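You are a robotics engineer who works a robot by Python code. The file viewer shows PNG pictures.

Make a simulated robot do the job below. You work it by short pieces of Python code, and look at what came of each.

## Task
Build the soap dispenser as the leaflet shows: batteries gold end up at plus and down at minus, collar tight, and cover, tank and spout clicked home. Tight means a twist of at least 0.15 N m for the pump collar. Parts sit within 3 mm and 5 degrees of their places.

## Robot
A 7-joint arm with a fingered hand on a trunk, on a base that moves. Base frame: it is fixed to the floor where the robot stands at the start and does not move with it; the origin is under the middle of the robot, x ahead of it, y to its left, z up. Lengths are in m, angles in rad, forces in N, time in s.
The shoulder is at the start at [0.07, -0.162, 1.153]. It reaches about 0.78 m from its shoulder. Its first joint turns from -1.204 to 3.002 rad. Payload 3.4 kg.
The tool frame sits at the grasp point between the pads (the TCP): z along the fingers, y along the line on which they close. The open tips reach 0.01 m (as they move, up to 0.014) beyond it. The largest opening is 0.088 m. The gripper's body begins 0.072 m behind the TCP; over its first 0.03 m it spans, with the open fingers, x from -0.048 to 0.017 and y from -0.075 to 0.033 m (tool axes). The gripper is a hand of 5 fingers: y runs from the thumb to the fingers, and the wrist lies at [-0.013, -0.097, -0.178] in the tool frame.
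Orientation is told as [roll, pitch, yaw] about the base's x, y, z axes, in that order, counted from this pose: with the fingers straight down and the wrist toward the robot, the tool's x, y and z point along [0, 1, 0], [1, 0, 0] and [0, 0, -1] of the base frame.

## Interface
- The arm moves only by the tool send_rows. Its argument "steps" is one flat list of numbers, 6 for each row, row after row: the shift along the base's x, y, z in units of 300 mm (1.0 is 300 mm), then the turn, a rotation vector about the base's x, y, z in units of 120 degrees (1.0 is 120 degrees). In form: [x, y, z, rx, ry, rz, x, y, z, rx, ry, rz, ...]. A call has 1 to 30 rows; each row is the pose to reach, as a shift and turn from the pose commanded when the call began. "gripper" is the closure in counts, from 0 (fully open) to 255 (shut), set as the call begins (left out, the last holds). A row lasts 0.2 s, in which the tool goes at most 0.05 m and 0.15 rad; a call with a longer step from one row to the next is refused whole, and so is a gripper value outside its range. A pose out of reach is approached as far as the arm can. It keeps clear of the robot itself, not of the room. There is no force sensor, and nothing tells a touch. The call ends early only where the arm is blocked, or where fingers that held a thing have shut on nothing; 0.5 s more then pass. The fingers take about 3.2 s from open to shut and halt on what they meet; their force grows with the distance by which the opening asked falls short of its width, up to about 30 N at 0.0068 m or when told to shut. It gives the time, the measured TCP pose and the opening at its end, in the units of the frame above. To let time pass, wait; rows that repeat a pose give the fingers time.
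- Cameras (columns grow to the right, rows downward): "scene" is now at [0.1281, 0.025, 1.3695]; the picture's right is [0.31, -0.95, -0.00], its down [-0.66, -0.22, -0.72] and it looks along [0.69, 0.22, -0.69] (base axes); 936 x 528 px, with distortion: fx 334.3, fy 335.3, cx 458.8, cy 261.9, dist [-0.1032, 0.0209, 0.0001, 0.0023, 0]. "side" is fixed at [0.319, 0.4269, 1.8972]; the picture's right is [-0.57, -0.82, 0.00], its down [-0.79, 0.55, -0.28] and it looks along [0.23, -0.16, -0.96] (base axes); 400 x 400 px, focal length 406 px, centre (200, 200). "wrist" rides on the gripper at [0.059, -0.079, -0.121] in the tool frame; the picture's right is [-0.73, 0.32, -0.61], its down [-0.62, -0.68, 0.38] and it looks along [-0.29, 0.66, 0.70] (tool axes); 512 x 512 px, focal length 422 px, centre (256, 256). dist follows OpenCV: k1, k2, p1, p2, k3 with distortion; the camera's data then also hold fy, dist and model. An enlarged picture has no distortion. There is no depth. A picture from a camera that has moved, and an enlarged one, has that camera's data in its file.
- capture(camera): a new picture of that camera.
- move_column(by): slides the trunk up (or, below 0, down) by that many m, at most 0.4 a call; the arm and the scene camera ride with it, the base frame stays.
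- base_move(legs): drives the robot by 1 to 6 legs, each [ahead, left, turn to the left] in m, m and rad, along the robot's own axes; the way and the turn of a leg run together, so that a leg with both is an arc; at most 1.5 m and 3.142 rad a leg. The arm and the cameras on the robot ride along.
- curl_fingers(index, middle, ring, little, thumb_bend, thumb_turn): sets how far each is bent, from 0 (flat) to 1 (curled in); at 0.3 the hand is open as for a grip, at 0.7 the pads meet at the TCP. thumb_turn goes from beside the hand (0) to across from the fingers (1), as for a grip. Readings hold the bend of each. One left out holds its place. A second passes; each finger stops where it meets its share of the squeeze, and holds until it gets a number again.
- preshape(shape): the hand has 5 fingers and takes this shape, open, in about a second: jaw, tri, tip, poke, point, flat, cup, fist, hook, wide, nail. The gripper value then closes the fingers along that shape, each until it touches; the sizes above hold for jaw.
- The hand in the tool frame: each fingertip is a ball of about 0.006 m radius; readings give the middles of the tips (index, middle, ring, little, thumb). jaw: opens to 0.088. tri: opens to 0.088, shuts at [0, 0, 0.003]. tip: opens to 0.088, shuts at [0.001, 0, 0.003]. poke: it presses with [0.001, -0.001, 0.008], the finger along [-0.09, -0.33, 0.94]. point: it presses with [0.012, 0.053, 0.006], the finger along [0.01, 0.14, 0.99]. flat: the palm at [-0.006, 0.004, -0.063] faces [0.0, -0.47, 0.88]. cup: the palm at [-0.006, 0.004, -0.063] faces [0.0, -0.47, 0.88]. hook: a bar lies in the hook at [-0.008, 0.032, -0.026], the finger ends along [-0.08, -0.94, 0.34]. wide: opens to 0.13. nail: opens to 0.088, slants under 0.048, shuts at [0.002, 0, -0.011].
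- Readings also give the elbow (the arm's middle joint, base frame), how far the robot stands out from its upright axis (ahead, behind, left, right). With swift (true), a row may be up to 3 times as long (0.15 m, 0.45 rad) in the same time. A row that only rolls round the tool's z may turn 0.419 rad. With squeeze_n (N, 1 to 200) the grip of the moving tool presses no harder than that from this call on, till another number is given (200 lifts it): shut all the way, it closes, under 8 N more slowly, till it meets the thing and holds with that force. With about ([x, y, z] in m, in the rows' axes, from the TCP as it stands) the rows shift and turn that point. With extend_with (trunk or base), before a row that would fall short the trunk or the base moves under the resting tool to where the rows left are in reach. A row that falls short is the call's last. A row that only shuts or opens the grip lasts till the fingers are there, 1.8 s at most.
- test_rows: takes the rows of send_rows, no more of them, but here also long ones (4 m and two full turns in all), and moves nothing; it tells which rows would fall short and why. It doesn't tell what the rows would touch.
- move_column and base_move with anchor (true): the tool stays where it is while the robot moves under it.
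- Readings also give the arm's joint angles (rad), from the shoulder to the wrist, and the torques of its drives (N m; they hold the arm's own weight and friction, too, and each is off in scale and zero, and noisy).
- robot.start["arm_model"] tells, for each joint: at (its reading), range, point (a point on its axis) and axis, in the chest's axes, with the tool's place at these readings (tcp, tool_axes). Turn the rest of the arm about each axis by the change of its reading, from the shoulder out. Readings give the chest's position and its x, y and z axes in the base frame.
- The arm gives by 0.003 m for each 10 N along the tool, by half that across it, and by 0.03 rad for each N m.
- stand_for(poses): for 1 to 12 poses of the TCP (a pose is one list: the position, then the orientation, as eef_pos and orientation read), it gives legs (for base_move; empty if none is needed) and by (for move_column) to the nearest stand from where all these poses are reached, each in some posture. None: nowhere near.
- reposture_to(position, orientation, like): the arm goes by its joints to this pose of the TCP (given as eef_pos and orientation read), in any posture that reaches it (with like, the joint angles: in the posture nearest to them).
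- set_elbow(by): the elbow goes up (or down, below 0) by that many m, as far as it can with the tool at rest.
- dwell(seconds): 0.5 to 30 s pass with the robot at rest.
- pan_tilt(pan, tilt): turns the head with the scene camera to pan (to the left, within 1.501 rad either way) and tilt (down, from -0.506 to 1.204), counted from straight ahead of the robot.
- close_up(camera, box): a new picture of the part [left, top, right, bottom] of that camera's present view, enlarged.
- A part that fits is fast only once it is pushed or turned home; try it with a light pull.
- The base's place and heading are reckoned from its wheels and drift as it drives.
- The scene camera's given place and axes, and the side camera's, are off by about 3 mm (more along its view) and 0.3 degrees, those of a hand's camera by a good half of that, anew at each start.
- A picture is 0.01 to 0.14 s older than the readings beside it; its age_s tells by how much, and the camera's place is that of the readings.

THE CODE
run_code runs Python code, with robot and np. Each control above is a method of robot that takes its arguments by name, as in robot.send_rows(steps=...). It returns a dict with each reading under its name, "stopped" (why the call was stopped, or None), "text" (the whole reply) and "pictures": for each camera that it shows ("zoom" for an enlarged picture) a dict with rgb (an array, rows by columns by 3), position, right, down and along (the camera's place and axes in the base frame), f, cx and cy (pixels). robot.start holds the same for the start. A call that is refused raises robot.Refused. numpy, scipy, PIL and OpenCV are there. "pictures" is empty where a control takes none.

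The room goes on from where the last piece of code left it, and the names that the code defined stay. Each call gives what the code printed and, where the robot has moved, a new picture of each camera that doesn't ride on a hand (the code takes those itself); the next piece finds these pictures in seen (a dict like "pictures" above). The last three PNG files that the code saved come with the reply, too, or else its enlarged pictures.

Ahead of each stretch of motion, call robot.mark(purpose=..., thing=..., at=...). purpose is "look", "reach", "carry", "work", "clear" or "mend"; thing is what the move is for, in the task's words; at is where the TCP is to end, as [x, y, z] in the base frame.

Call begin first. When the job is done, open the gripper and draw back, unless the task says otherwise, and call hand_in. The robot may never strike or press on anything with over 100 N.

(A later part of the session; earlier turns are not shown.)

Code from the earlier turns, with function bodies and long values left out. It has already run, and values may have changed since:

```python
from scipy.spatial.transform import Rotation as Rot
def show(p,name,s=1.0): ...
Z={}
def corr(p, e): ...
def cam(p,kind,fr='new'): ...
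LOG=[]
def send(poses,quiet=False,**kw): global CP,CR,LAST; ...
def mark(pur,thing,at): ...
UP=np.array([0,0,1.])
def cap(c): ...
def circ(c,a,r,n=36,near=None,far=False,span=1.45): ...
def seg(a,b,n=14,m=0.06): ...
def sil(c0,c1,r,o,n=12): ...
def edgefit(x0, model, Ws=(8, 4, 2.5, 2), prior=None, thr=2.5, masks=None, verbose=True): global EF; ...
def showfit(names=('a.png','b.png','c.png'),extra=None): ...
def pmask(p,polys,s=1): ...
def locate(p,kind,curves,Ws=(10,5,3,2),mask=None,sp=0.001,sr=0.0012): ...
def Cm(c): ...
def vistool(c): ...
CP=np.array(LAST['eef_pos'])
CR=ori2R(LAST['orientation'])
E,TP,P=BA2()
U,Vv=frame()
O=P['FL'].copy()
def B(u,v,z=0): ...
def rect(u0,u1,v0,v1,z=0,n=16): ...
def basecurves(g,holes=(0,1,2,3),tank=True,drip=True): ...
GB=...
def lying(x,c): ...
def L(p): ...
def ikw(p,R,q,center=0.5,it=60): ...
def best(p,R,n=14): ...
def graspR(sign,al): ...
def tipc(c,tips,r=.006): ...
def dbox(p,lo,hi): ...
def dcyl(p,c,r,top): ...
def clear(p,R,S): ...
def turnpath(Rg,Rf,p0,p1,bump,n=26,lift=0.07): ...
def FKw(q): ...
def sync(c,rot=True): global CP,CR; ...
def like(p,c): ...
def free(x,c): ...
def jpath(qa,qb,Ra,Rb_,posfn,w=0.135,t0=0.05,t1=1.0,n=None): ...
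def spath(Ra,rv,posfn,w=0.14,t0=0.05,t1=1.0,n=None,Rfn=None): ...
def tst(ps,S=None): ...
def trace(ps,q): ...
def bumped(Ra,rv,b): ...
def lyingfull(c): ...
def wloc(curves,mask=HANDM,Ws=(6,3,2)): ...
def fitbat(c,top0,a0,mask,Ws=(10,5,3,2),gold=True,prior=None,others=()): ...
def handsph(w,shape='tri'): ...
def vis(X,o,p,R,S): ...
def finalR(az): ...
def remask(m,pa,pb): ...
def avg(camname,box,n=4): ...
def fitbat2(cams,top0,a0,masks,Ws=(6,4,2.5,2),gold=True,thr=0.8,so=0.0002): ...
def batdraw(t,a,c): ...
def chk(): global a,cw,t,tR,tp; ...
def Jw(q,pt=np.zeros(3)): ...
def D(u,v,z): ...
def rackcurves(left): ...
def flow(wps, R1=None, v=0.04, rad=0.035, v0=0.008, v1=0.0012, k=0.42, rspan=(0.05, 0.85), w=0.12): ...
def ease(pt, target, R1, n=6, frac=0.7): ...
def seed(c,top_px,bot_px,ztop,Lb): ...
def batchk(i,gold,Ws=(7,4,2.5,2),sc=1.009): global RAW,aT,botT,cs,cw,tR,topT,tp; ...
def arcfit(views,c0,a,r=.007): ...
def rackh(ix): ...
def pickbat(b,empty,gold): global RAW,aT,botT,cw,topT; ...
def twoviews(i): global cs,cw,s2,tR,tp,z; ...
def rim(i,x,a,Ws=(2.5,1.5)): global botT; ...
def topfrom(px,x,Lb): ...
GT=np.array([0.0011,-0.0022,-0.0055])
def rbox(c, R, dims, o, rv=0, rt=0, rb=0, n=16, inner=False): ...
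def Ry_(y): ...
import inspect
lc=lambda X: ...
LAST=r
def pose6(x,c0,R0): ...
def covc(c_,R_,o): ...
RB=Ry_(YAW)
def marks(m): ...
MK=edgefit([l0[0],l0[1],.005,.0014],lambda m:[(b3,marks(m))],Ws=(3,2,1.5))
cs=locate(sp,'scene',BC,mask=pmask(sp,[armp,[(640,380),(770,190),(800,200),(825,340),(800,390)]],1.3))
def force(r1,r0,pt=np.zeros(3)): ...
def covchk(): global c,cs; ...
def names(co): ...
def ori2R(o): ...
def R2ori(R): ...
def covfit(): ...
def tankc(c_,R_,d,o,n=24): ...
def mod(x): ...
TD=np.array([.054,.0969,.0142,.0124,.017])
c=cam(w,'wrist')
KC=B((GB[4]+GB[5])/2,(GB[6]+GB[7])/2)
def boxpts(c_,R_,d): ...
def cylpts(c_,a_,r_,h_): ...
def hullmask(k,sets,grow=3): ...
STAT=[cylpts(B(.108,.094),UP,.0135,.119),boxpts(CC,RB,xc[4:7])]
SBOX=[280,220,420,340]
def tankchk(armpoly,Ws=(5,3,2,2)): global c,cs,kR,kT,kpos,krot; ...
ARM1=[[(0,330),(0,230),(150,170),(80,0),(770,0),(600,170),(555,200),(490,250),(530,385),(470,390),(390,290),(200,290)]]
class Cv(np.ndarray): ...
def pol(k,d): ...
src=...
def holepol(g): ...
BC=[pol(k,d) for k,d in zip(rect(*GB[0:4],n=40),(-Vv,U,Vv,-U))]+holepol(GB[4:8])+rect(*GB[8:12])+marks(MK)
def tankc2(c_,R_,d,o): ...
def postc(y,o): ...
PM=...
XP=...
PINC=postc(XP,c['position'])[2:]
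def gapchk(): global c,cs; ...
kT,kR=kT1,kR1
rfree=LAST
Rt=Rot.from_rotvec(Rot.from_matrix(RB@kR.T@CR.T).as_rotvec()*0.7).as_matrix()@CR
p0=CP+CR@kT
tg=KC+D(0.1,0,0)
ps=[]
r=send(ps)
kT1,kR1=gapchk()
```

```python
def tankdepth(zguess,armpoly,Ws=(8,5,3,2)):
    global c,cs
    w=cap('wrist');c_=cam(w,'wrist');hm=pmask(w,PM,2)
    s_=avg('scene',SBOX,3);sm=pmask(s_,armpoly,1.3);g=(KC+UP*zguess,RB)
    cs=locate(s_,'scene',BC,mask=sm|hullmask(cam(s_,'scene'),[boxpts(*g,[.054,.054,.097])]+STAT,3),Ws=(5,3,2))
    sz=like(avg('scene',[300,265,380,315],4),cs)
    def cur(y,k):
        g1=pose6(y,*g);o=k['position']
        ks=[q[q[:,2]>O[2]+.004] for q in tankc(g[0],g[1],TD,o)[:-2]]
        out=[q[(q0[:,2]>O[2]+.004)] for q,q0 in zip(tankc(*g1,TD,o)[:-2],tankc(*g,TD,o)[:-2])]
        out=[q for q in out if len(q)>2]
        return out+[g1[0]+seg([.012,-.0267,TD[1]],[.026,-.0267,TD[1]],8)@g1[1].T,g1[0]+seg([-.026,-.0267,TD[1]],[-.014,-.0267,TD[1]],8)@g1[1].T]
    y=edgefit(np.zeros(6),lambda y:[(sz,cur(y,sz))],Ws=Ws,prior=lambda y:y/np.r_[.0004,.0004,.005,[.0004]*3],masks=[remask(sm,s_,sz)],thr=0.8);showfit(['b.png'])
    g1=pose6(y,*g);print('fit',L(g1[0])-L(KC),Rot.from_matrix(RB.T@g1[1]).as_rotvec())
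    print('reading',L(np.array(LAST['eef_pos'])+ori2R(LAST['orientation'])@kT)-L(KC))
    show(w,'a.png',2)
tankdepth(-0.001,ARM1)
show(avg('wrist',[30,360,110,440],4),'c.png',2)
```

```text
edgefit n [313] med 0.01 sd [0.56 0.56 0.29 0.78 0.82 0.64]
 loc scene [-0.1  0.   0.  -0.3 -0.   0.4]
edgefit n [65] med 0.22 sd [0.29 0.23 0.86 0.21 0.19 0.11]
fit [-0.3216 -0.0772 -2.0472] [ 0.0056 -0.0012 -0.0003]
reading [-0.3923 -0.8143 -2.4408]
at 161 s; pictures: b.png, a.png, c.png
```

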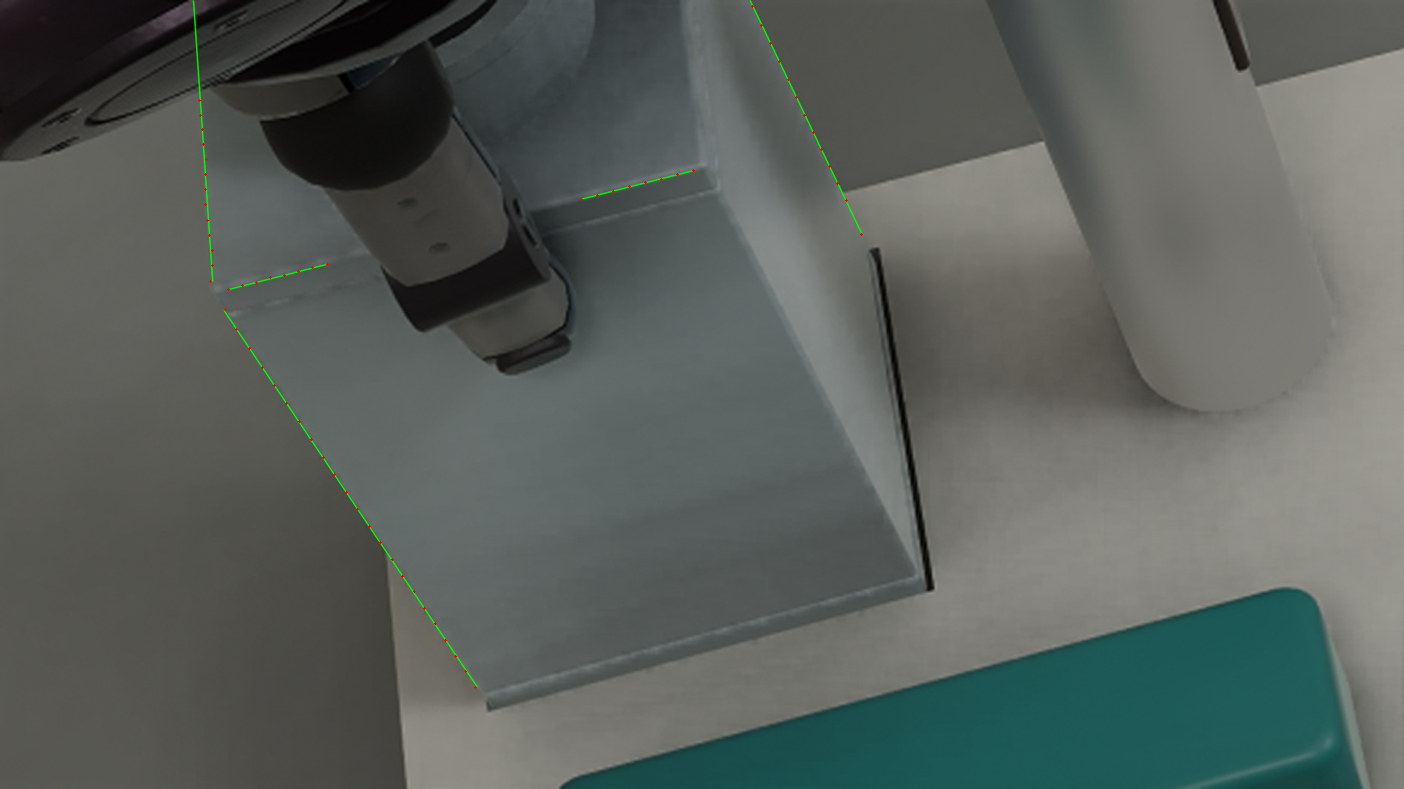

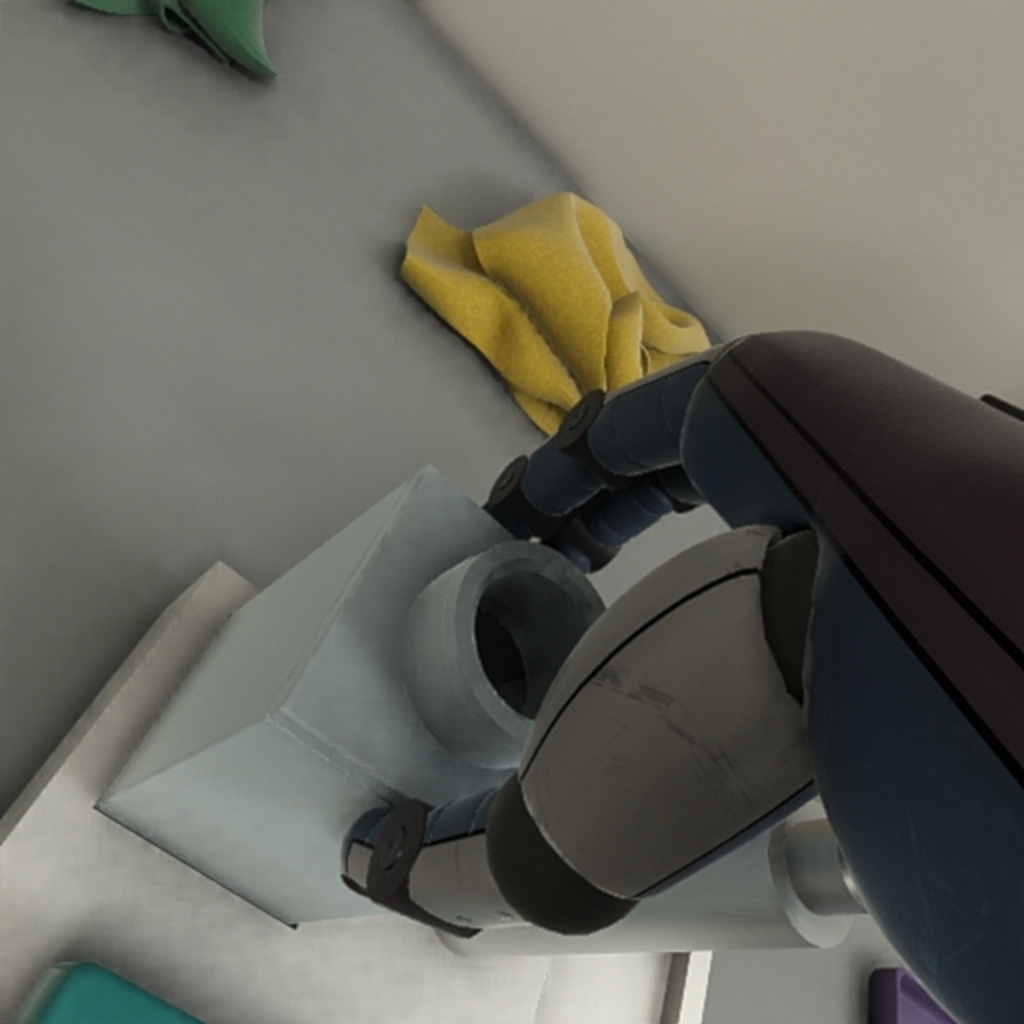

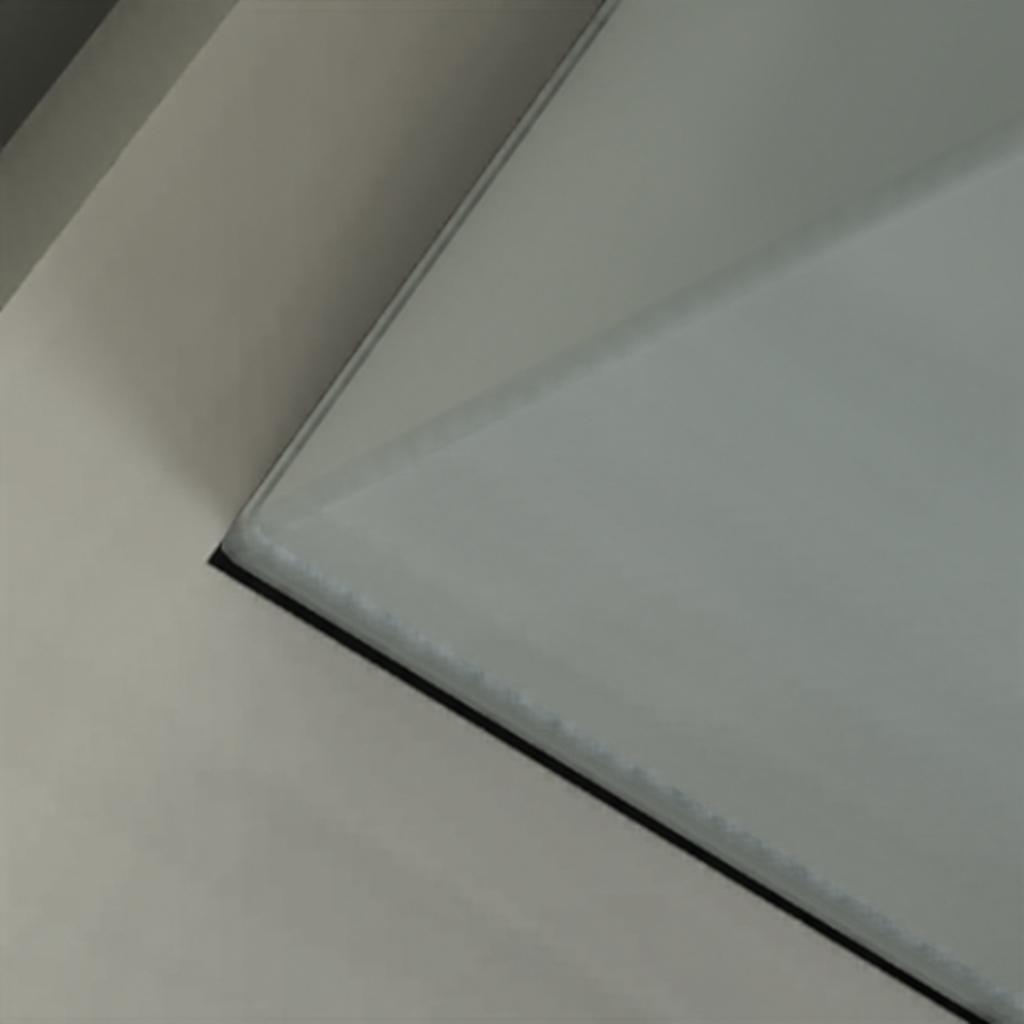

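```python
ps=[(CP+D(.25*min(1,d/8),0,-d),CR) for d in (2,5.5,10,14.5,18.5,22,25,28,31,33.5,35.5)]
print(clear(CP-UP*.026,CR,handsph(.05,'tri')))
mark('work','tank',KC-UP*.024-CR@kT)
r=send(ps,squeeze_n=25);print(force(r,rfree,kT),r['fingertips'])
ARM2=[[(0,400),(0,300),(170,240),(90,0),(850,0),(620,230),(575,250),(520,300),(550,430),(490,440),(410,350),(220,360)]]
tankdepth(-0.024,ARM2)
```

```text
{'table': (92.1, 9), 'base': (50.9, 9), 'post': (11.1, 44)}
t 163.9 cmd [0.5205 0.6809 0.9431] err mm [-2.   1.1 10.3] rot [ 0.006 -0.007 -0.007] w 0.0469 tq [4.8, -1.56, 0.1, 0.6, 0.99, 0.49, -0.08]
[ 1.15  1.07 16.94 -0.04  0.06  0.02] [[0.0082, 0.0289, 0.0033], [-0.0081, 0.0294, 0.0017], [-0.0208, -0.0043, -0.0549], [-0.031, -0.0049, -0.0591], [0.0, -0.0322, 0.0022]]
edgefit n [313] med 0.02 sd [0.56 0.56 0.3  0.78 0.82 0.63]
 loc scene [-0.1  0.1 -0.1 -0.3 -0.   0.4]
edgefit n [52] med 0.22 sd [0.31 0.24 1.06 0.25 0.26 0.14]
fit [  0.0043  -0.0635 -26.1809] [-0.0006  0.0015 -0.0017]
reading [ -1.7216  -0.6003 -27.0383]
at 164 s; pictures: scene, side, b.png, a.png
```

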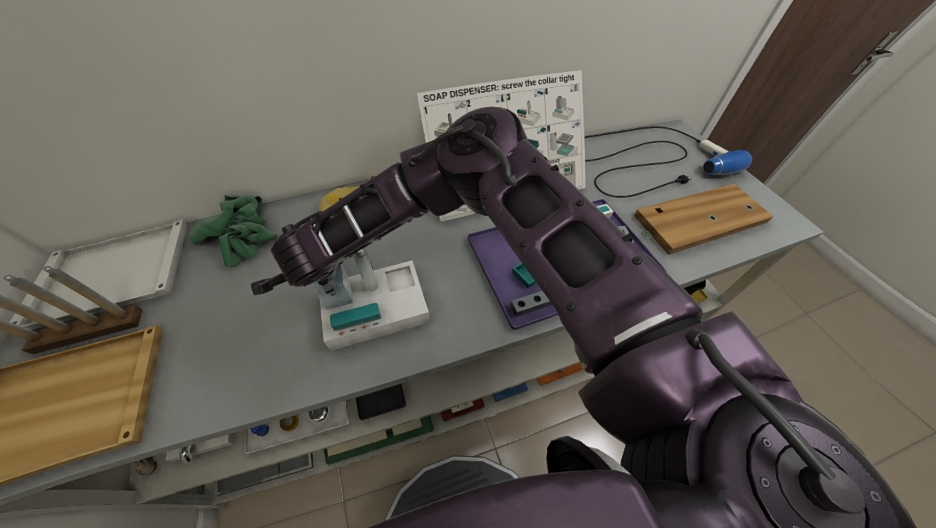

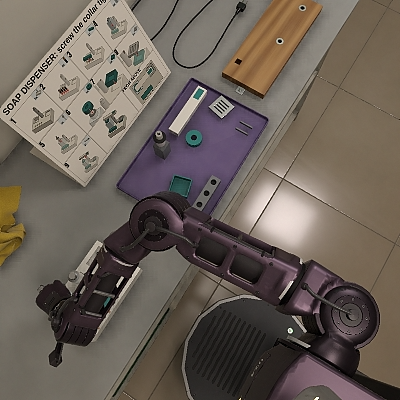

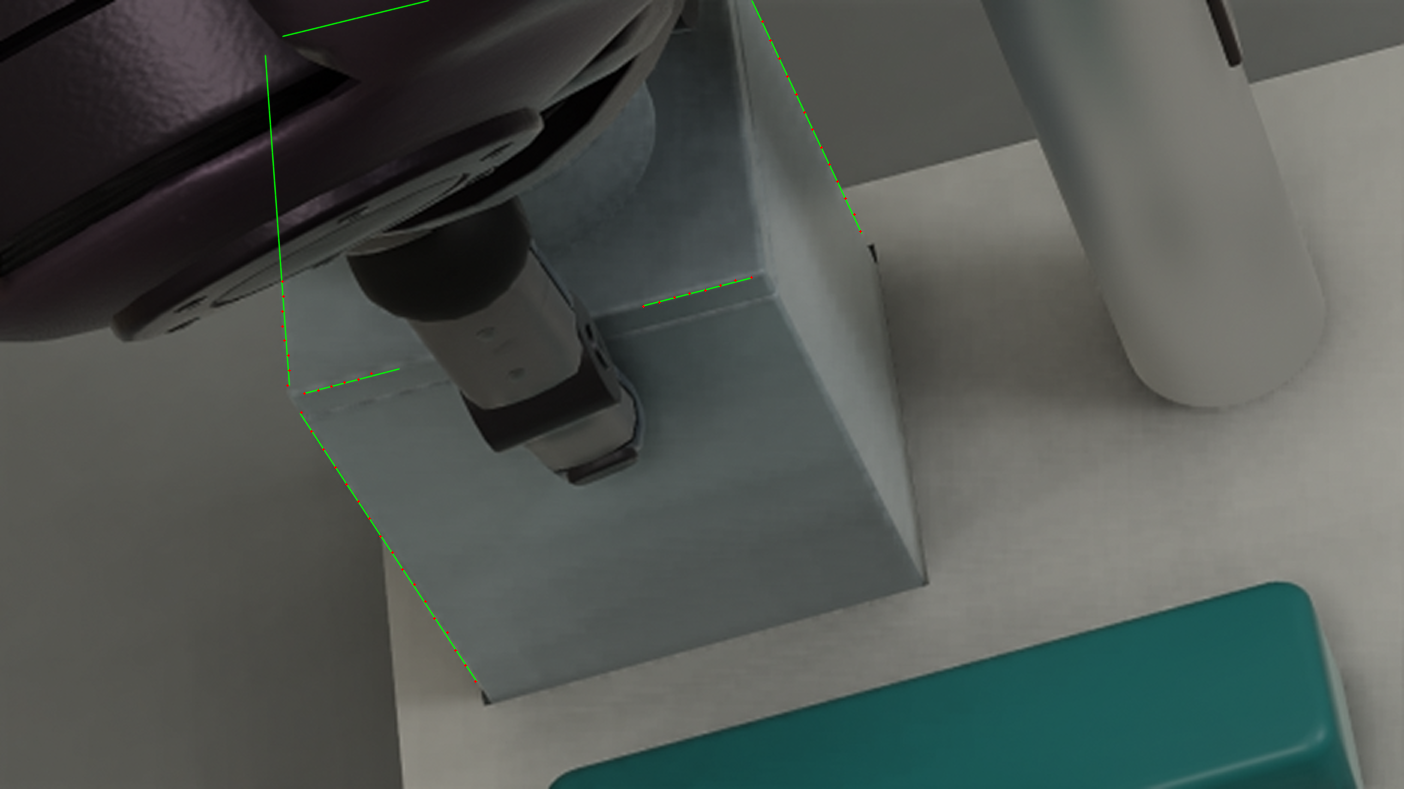

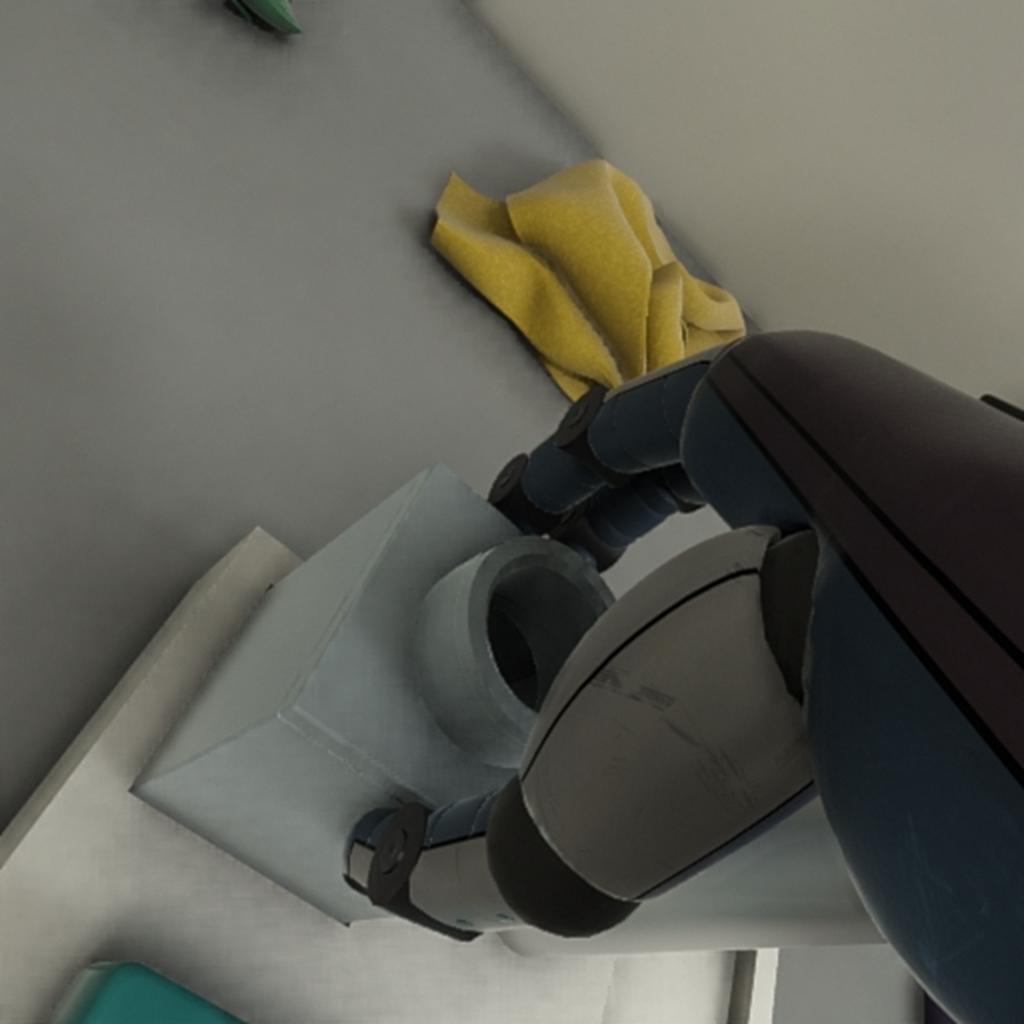

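```python
r=send([(CP+UP*d,CR) for d in (.004,.009,.013,.0152)]);print(force(r,rfree,kT),r['fingertips'])
tankdepth(-0.0255,ARM2)
```

```text
t 165.2 cmd [0.5205 0.6809 0.9583] err mm [-0.1 -0.2 -2.9] rot [-0.002 -0.003 -0.006] w 0.0457 tq [17.45, 0.56, 5.42, -1.07, -1.29, -0.44, 0.09]
[-0.9   0.14 -7.37 -0.11 -0.    0.08] [[0.0075, 0.0292, 0.0034], [-0.0061, 0.0291, 0.0027], [-0.0208, -0.0043, -0.0549], [-0.031, -0.0049, -0.0591], [0.0, -0.0322, 0.0022]]
edgefit n [312] med 0.01 sd [0.56 0.56 0.29 0.79 0.82 0.64]
 loc scene [-0.1  0.  -0.  -0.3 -0.1  0.3]
edgefit n [54] med 0.21 sd [0.31 0.24 1.   0.23 0.24 0.13]
fit [  0.104    0.0807 -25.9363] [ 0.0019  0.0001 -0.0013]
reading [  0.7613   0.0003 -25.0418]
at 165 s; pictures: scene, side, b.png, a.png
```

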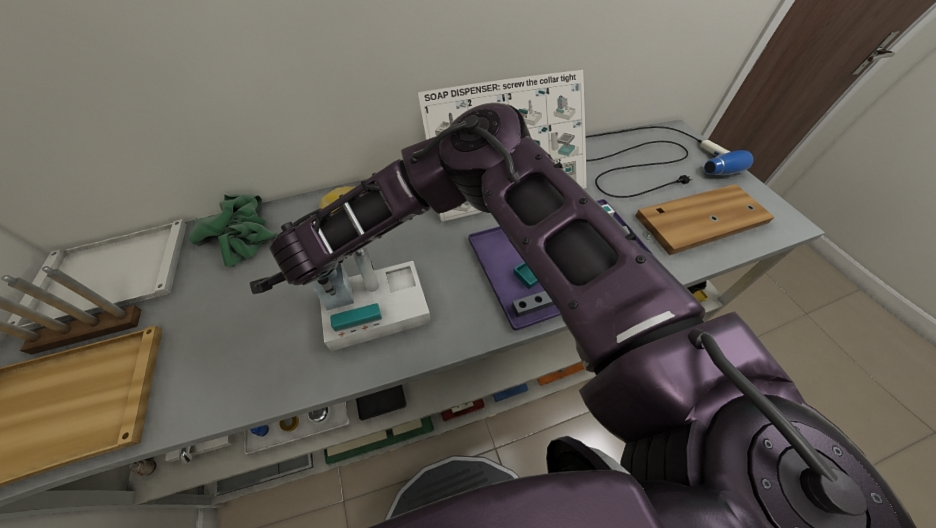

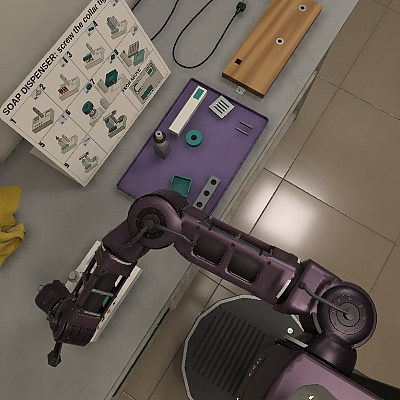

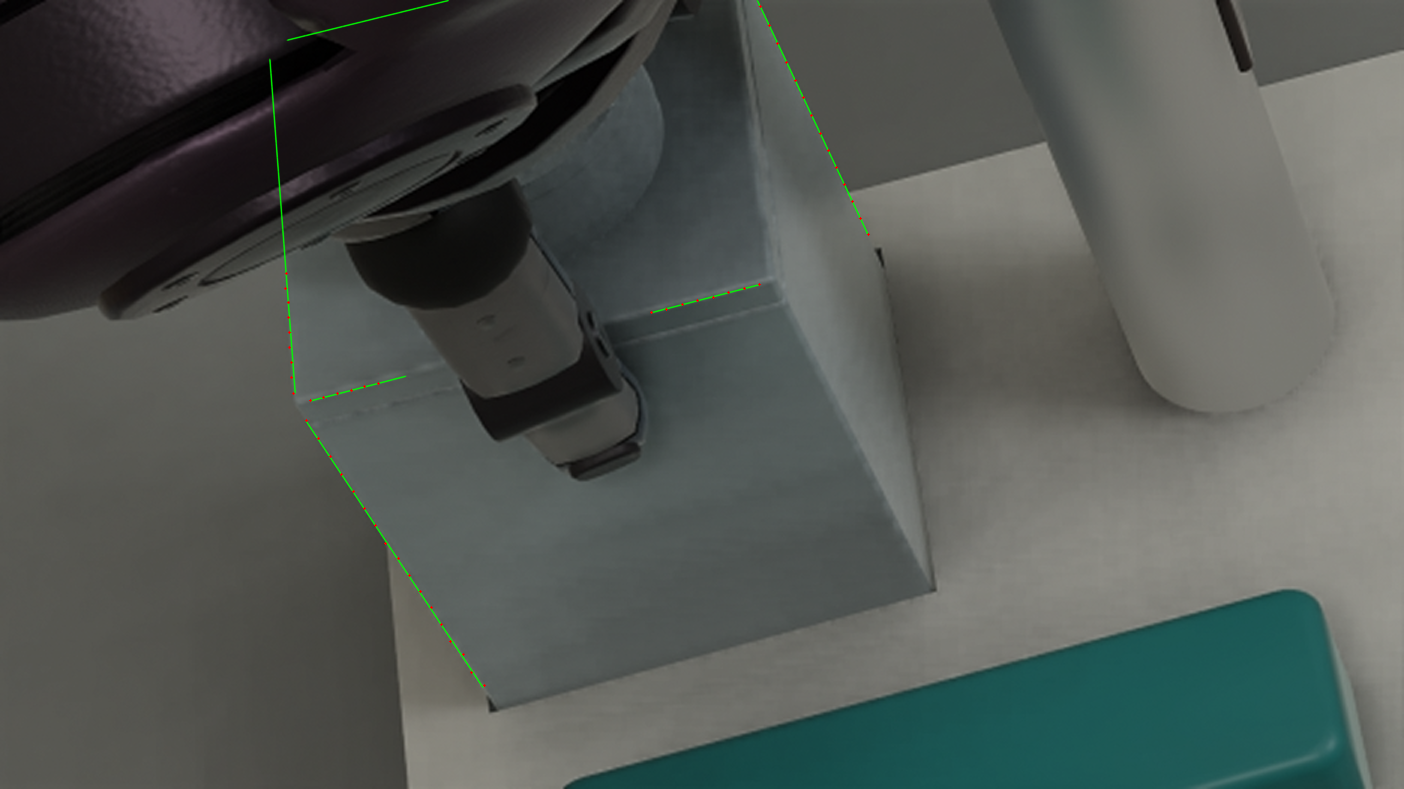

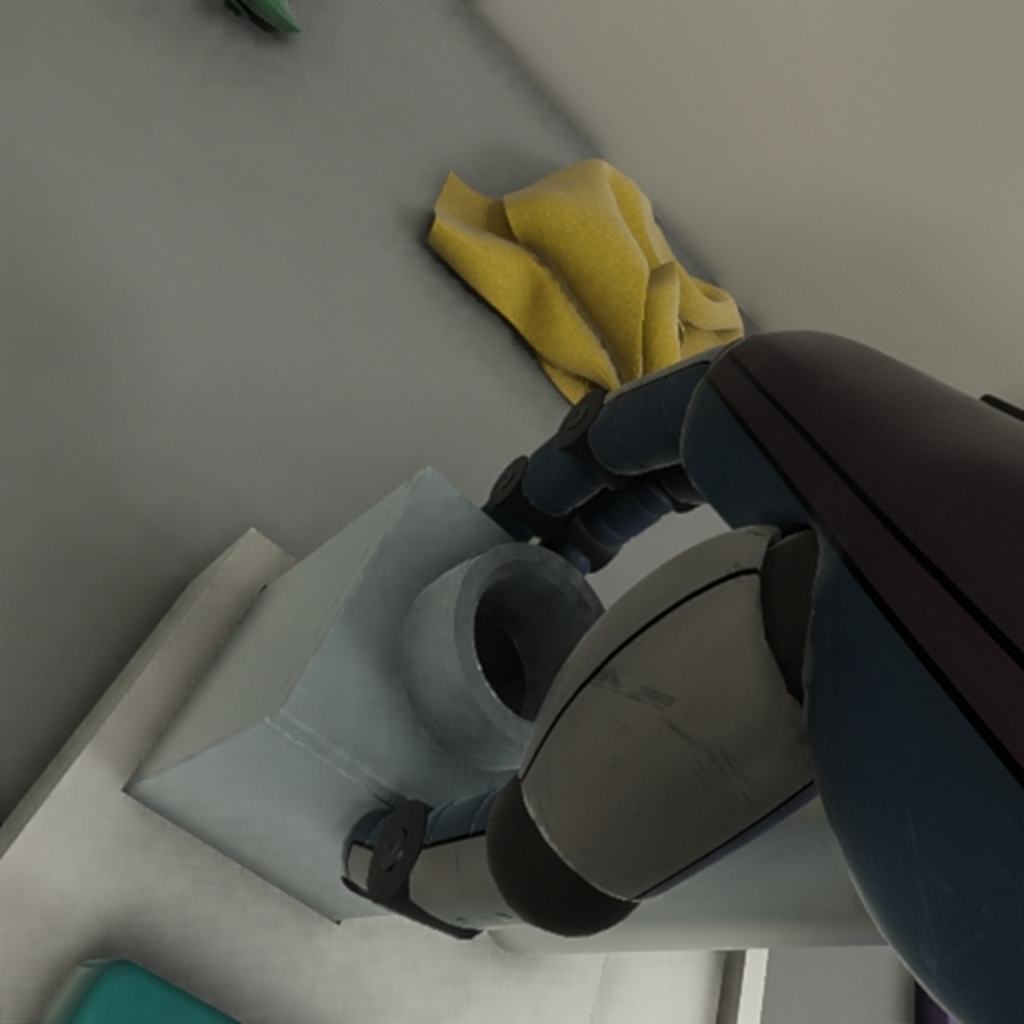

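```python
show(Z['pump5'],'a.png',1.5);show(Z['pumpw'],'b.png',2);show(Z['cov_sc'],'c.png',1.5)
```

```text
at 165 s; pictures: a.png, b.png, c.png
```

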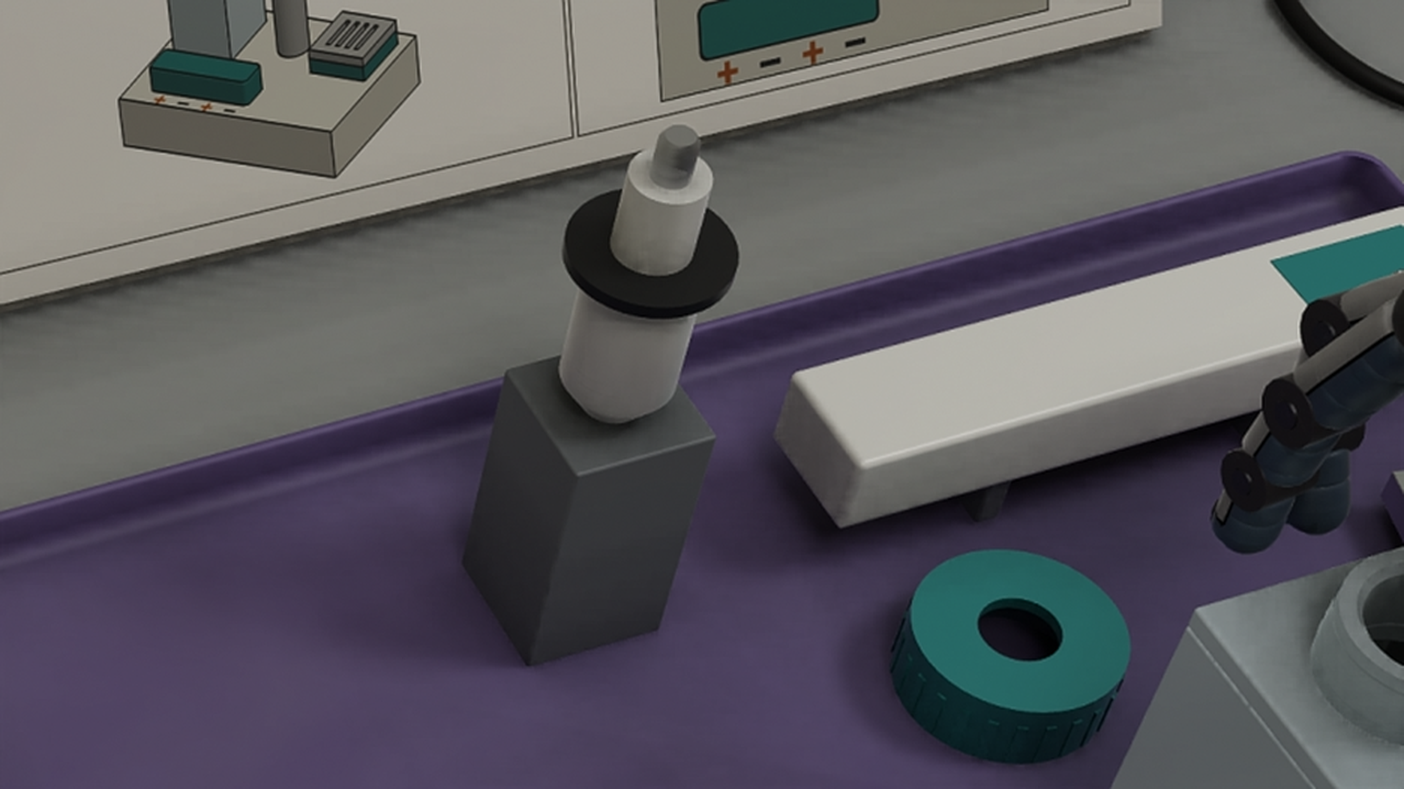

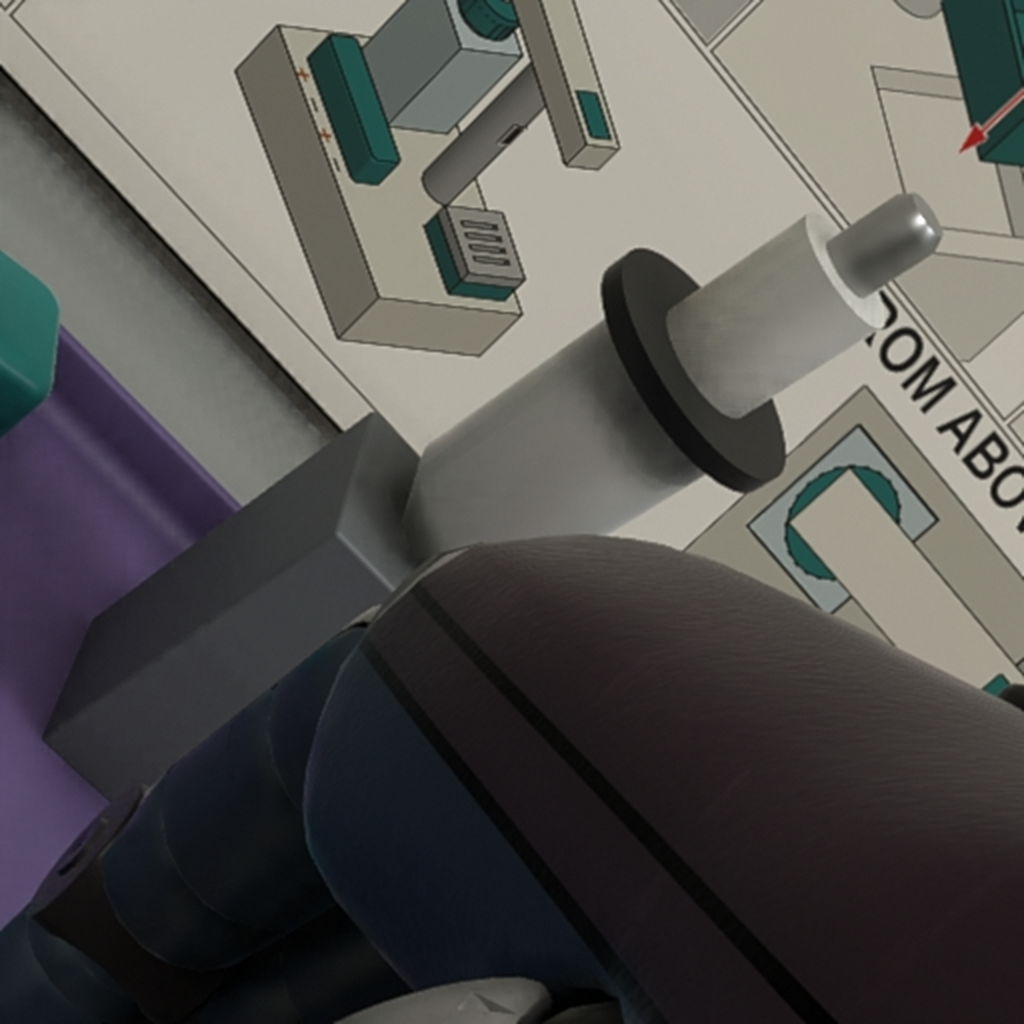

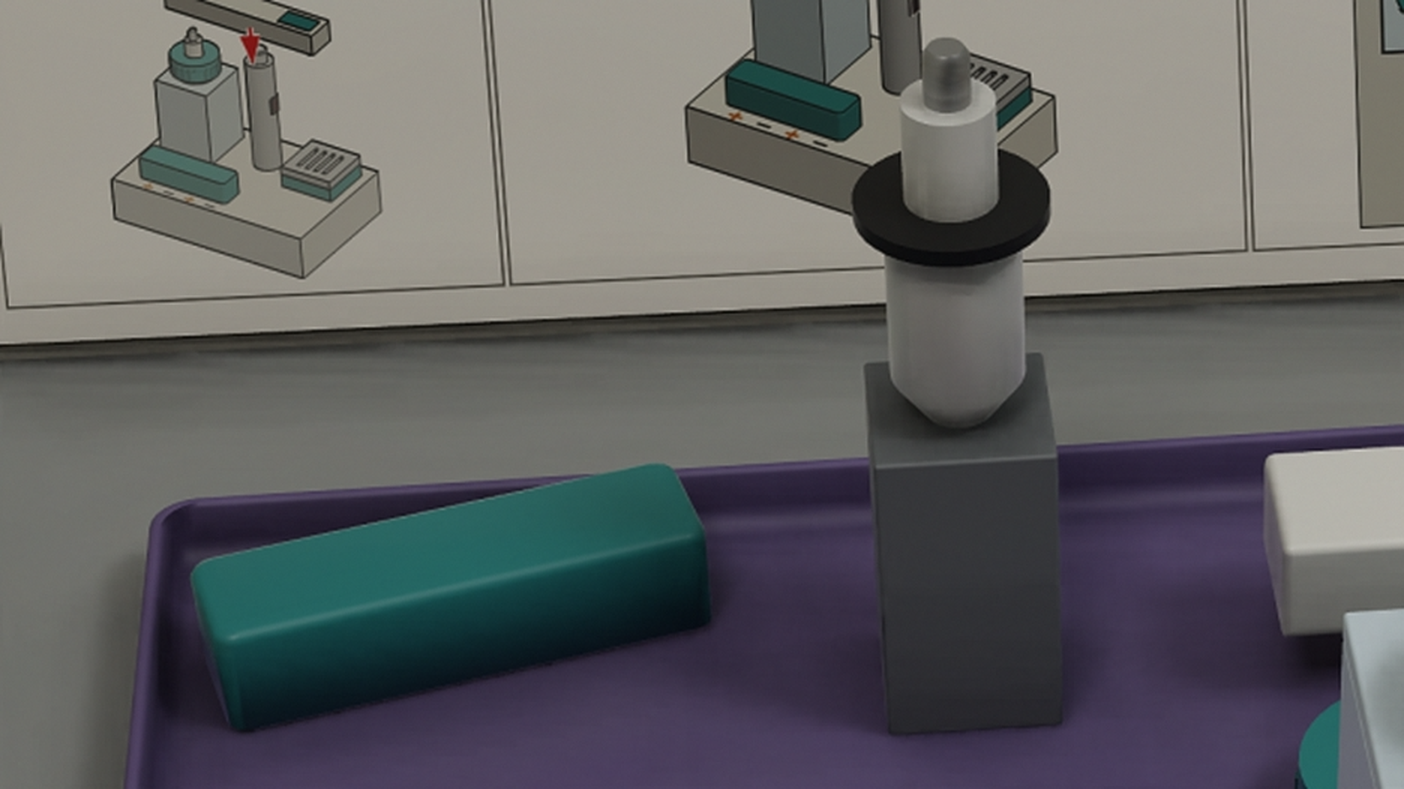

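```python
def pumpc(F,a,d,o,body=True):
    # d: flange r, flange t, upper r, upper h, stem r, stem top, body r, body len
    out=[circ(F,a,d[0],60,near=o,far=True,span=1.5)[:11],circ(F,a,d[0],60,near=o,far=True,span=1.5)[-11:],circ(F-a*d[1],a,d[0],60,near=o),circ(F,a,d[2],30,near=o),circ(F+a*d[3],a,d[2],30,near=o,span=2.2)]
    out+=sil(F,F+a*d[3],d[2],o,12)+sil(F+a*d[3],F+a*(d[5]-.002),d[4],o,6)
    if body: out+=sil(F-a*.016,F-a*d[7],d[6],o,14)
    return out
vs=[Z['pump5'],Z['pumpw'],cam(Z['cov_sc'],'scene','old'),Z['pump5s']]
SC0=np.mean([P['sBL'],P['sFR']],0);print(SC0)
def mod(y):
    out=[];a=np.array([y[3]*20,y[4]*20,1]);a/=np.linalg.norm(a)
    for i,k in enumerate(vs):
        k=corr(k,np.r_[y[19+3*i:22+3*i],0,0,0])
        out.append((k,pumpc(y[:3],a,y[5:13],k['position'])+rbox(np.r_[y[13:15],.8527],Ry_(y[15]*20),y[16:19],k['position'],.0005,.0005,.0005)))
    return out
y0=np.r_[P['ptop'][:2],.955,0,0,.0165,.003,.008,.019,.004,.029,.0119,.033,SC0[:2],.43/20,.03,.03,.06,np.zeros(12)]
yp=edgefit(y0,mod,Ws=(8,5,3,2),prior=lambda y:np.r_[y[19:]/.0007,(y[[10,12]]-y0[[10,12]])/.0001],thr=1.2,masks=[None,pmask(vs[1],[[(0,900),(140,780),(420,550),(600,525),(1024,690),(1024,1024),(0,1024)]],2),None,None]);showfit()
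print(yp[:3],yp[3:5]*20,yp[5:13]*1000,yp[13:15],yp[15]*20,yp[16:19],yp[19:]*1000)
```

```text
[0.7371 0.2764 0.9125]
edgefit n [234, 187, 233, 226] med 0.21 sd [0.45 0.35 0.14 0.13 0.05 0.04 0.08 0.03 0.08 0.04 0.1  0.04 0.1  0.45 0.36 0.16 0.08 0.13 0.15 0.37 0.34 0.56 0.31 0.34 0.37 0.37 0.29 0.58 0.39 0.39 0.67]
[0.7371 0.2764 0.9561] [ 0.0024 -0.0001] [16.7575  2.9741  8.0463 18.5371  3.9562 29.     11.8424 33.    ] [0.7371 0.2765] 0.42870286074445846 [0.0318 0.0319 0.0604] [-0.0157  0.2449 -0.1963  0.397  -0.1911 -1.0211  0.0325 -0.3256  0.4504 -0.0516 -0.2208  0.0407]
at 165 s; pictures: a.png, b.png, c.png
```

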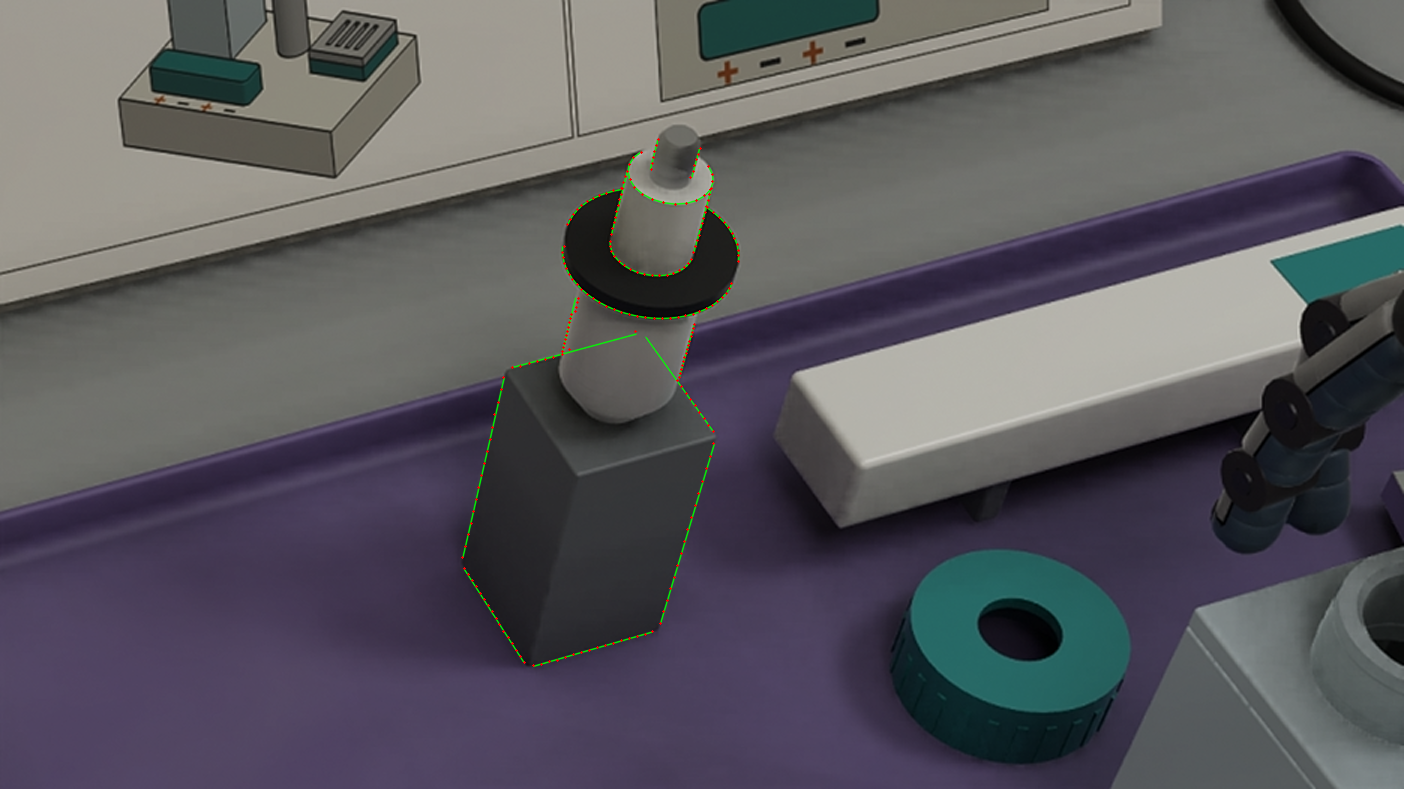

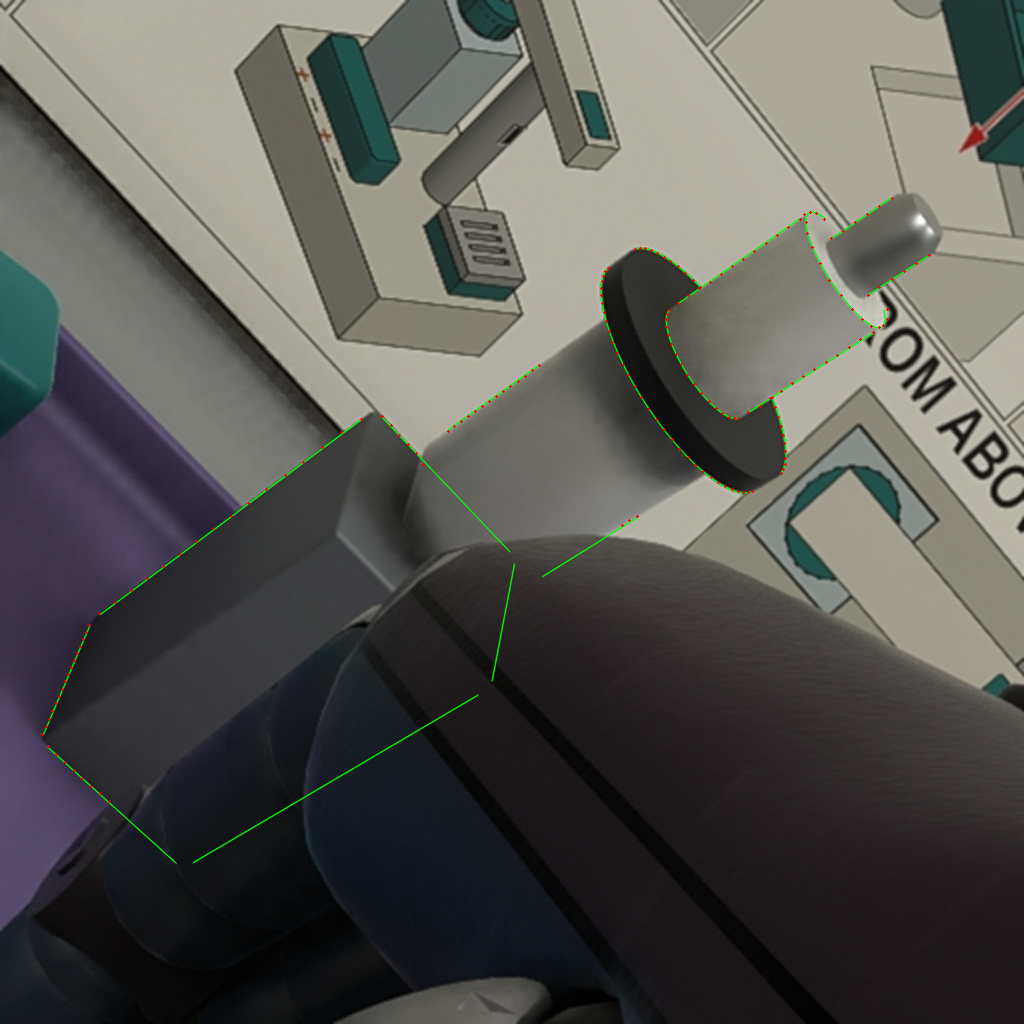

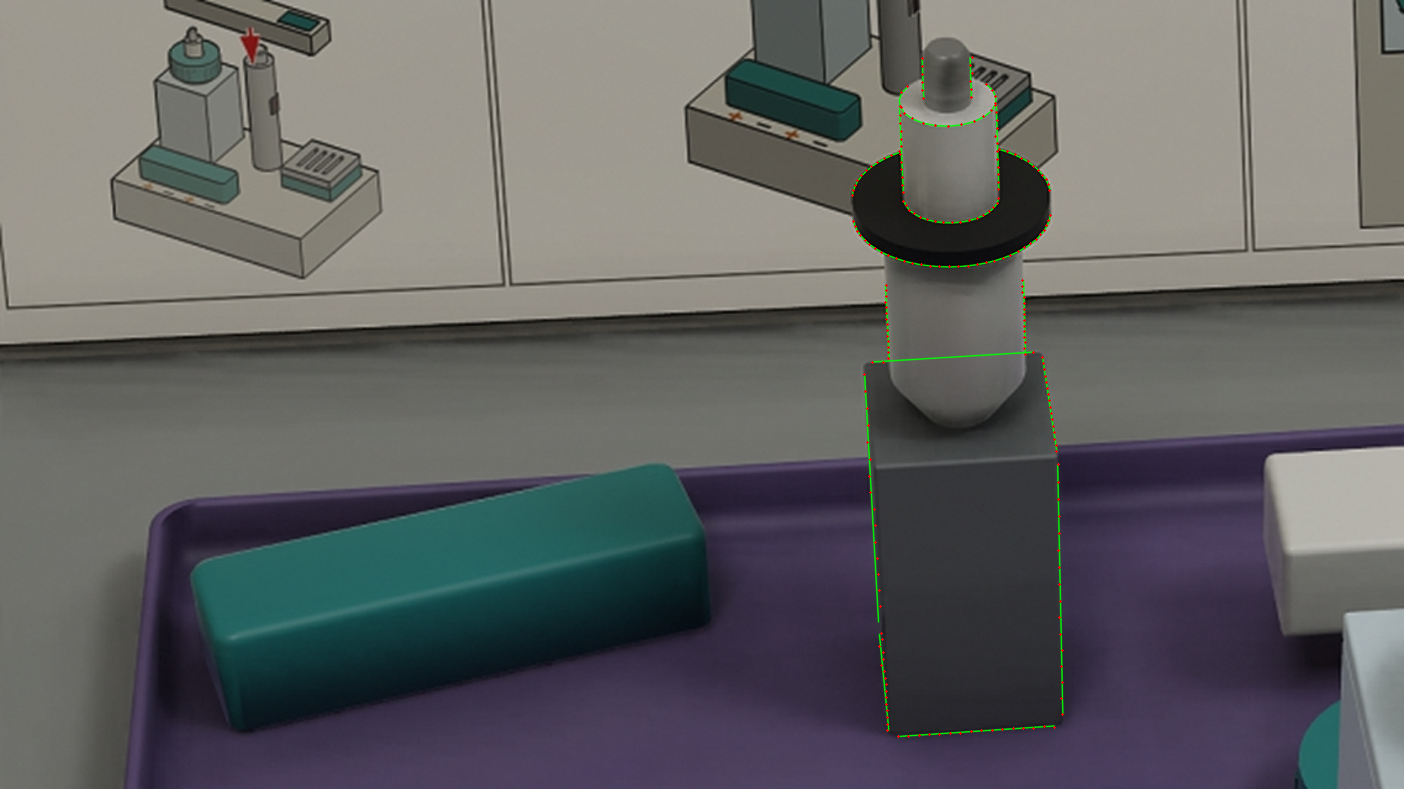

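```python
print(GT)
PF=yp[:3].copy();PD=yp[5:13].copy()
STANDC=lambda o:rbox(np.r_[yp[13:15],.8527],Ry_(yp[15]*20),yp[16:19],o,.0005,.0005,.0005,n=24)
for e_ in LOG:
    d_=e_[2]
    if d_['shape']=='tip' and d_['gripper_width']<0.016: print(d_['time'],d_['gripper_width'],d_['fingertips'][0],d_['fingertips'][4])
```

```text
[ 0.0011 -0.0022 -0.0055]
62.7 0.0102 [0.0006, 0.0097, 0.0033] [-0.0008, -0.012, 0.0023]
64.3 0.0102 [0.0006, 0.0097, 0.0033] [-0.0008, -0.012, 0.0023]
68.7 0.0119 [0.0011, 0.0114, 0.003] [0.0024, -0.0113, 0.0029]
70.2 0.0111 [0.0004, 0.0116, 0.0045] [0.001, -0.011, 0.0018]
71.9 0.0114 [0.0016, 0.0109, 0.0039] [0.0006, -0.0113, 0.0017]
72.8 0.0113 [0.0016, 0.0109, 0.0039] [0.0006, -0.0113, 0.0017]
73.5 0.01 [0.0011, 0.0105, 0.0045] [0.0006, -0.0113, 0.0017]
74.7 0.01 [0.0011, 0.0105, 0.0045] [0.0006, -0.0113, 0.0017]
76.2 0.01 [0.0011, 0.0105, 0.0045] [0.0006, -0.0113, 0.0017]
85.0 0.005 [0.0009, 0.0083, 0.0038] [-0.0003, -0.013, 0.0032]
86.6 0.0049 [0.0009, 0.0083, 0.0038] [-0.0003, -0.013, 0.0032]
88.1 0.0037 [0.0002, 0.0082, 0.0045] [-0.0003, -0.013, 0.0032]
90.1 0.0037 [0.0002, 0.0082, 0.0045] [-0.0003, -0.013, 0.0032]
91.4 0.0088 [0.0004, 0.0117, 0.0032] [-0.0003, -0.013, 0.0032]
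93.0 0.009 [-0.0002, 0.0119, 0.0044] [-0.0005, -0.0124, 0.0019]
97.7 0.0106 [0.0018, 0.011, 0.003] [0.0013, -0.0114, 0.0012]
99.2 0.0085 [0.0008, 0.0105, 0.0032] [-0.0003, -0.0113, 0.0018]
100.9 0.0076 [0.0008, 0.0105, 0.0032] [-0.0002, -0.0111, 0.0034]
102.6 0.0093 [-0.0006, 0.0105, 0.0032] [0.0003, -0.0124, 0.0026]
111.1 0.0086 [0.0003, 0.0091, 0.0036] [0.0008, -0.0117, 0.0029]
112.8 0.009 [-0.0007, 0.011, 0.005] [-0.0004, -0.0129, 0.003]
117.3 0.0084 [-0.0007, 0.011, 0.005] [-0.0004, -0.0129, 0.003]
118.7 0.0084 [-0.0007, 0.011, 0.005] [-0.0004, -0.0129, 0.003]
120.3 0.0084 [-0.0007, 0.011, 0.005] [-0.0004, -0.0129, 0.003]
121.9 0.0084 [-0.0007, 0.011, 0.005] [-0.0004, -0.0129, 0.003]
at 165 s; pictures: none, as the robot has not moved
```

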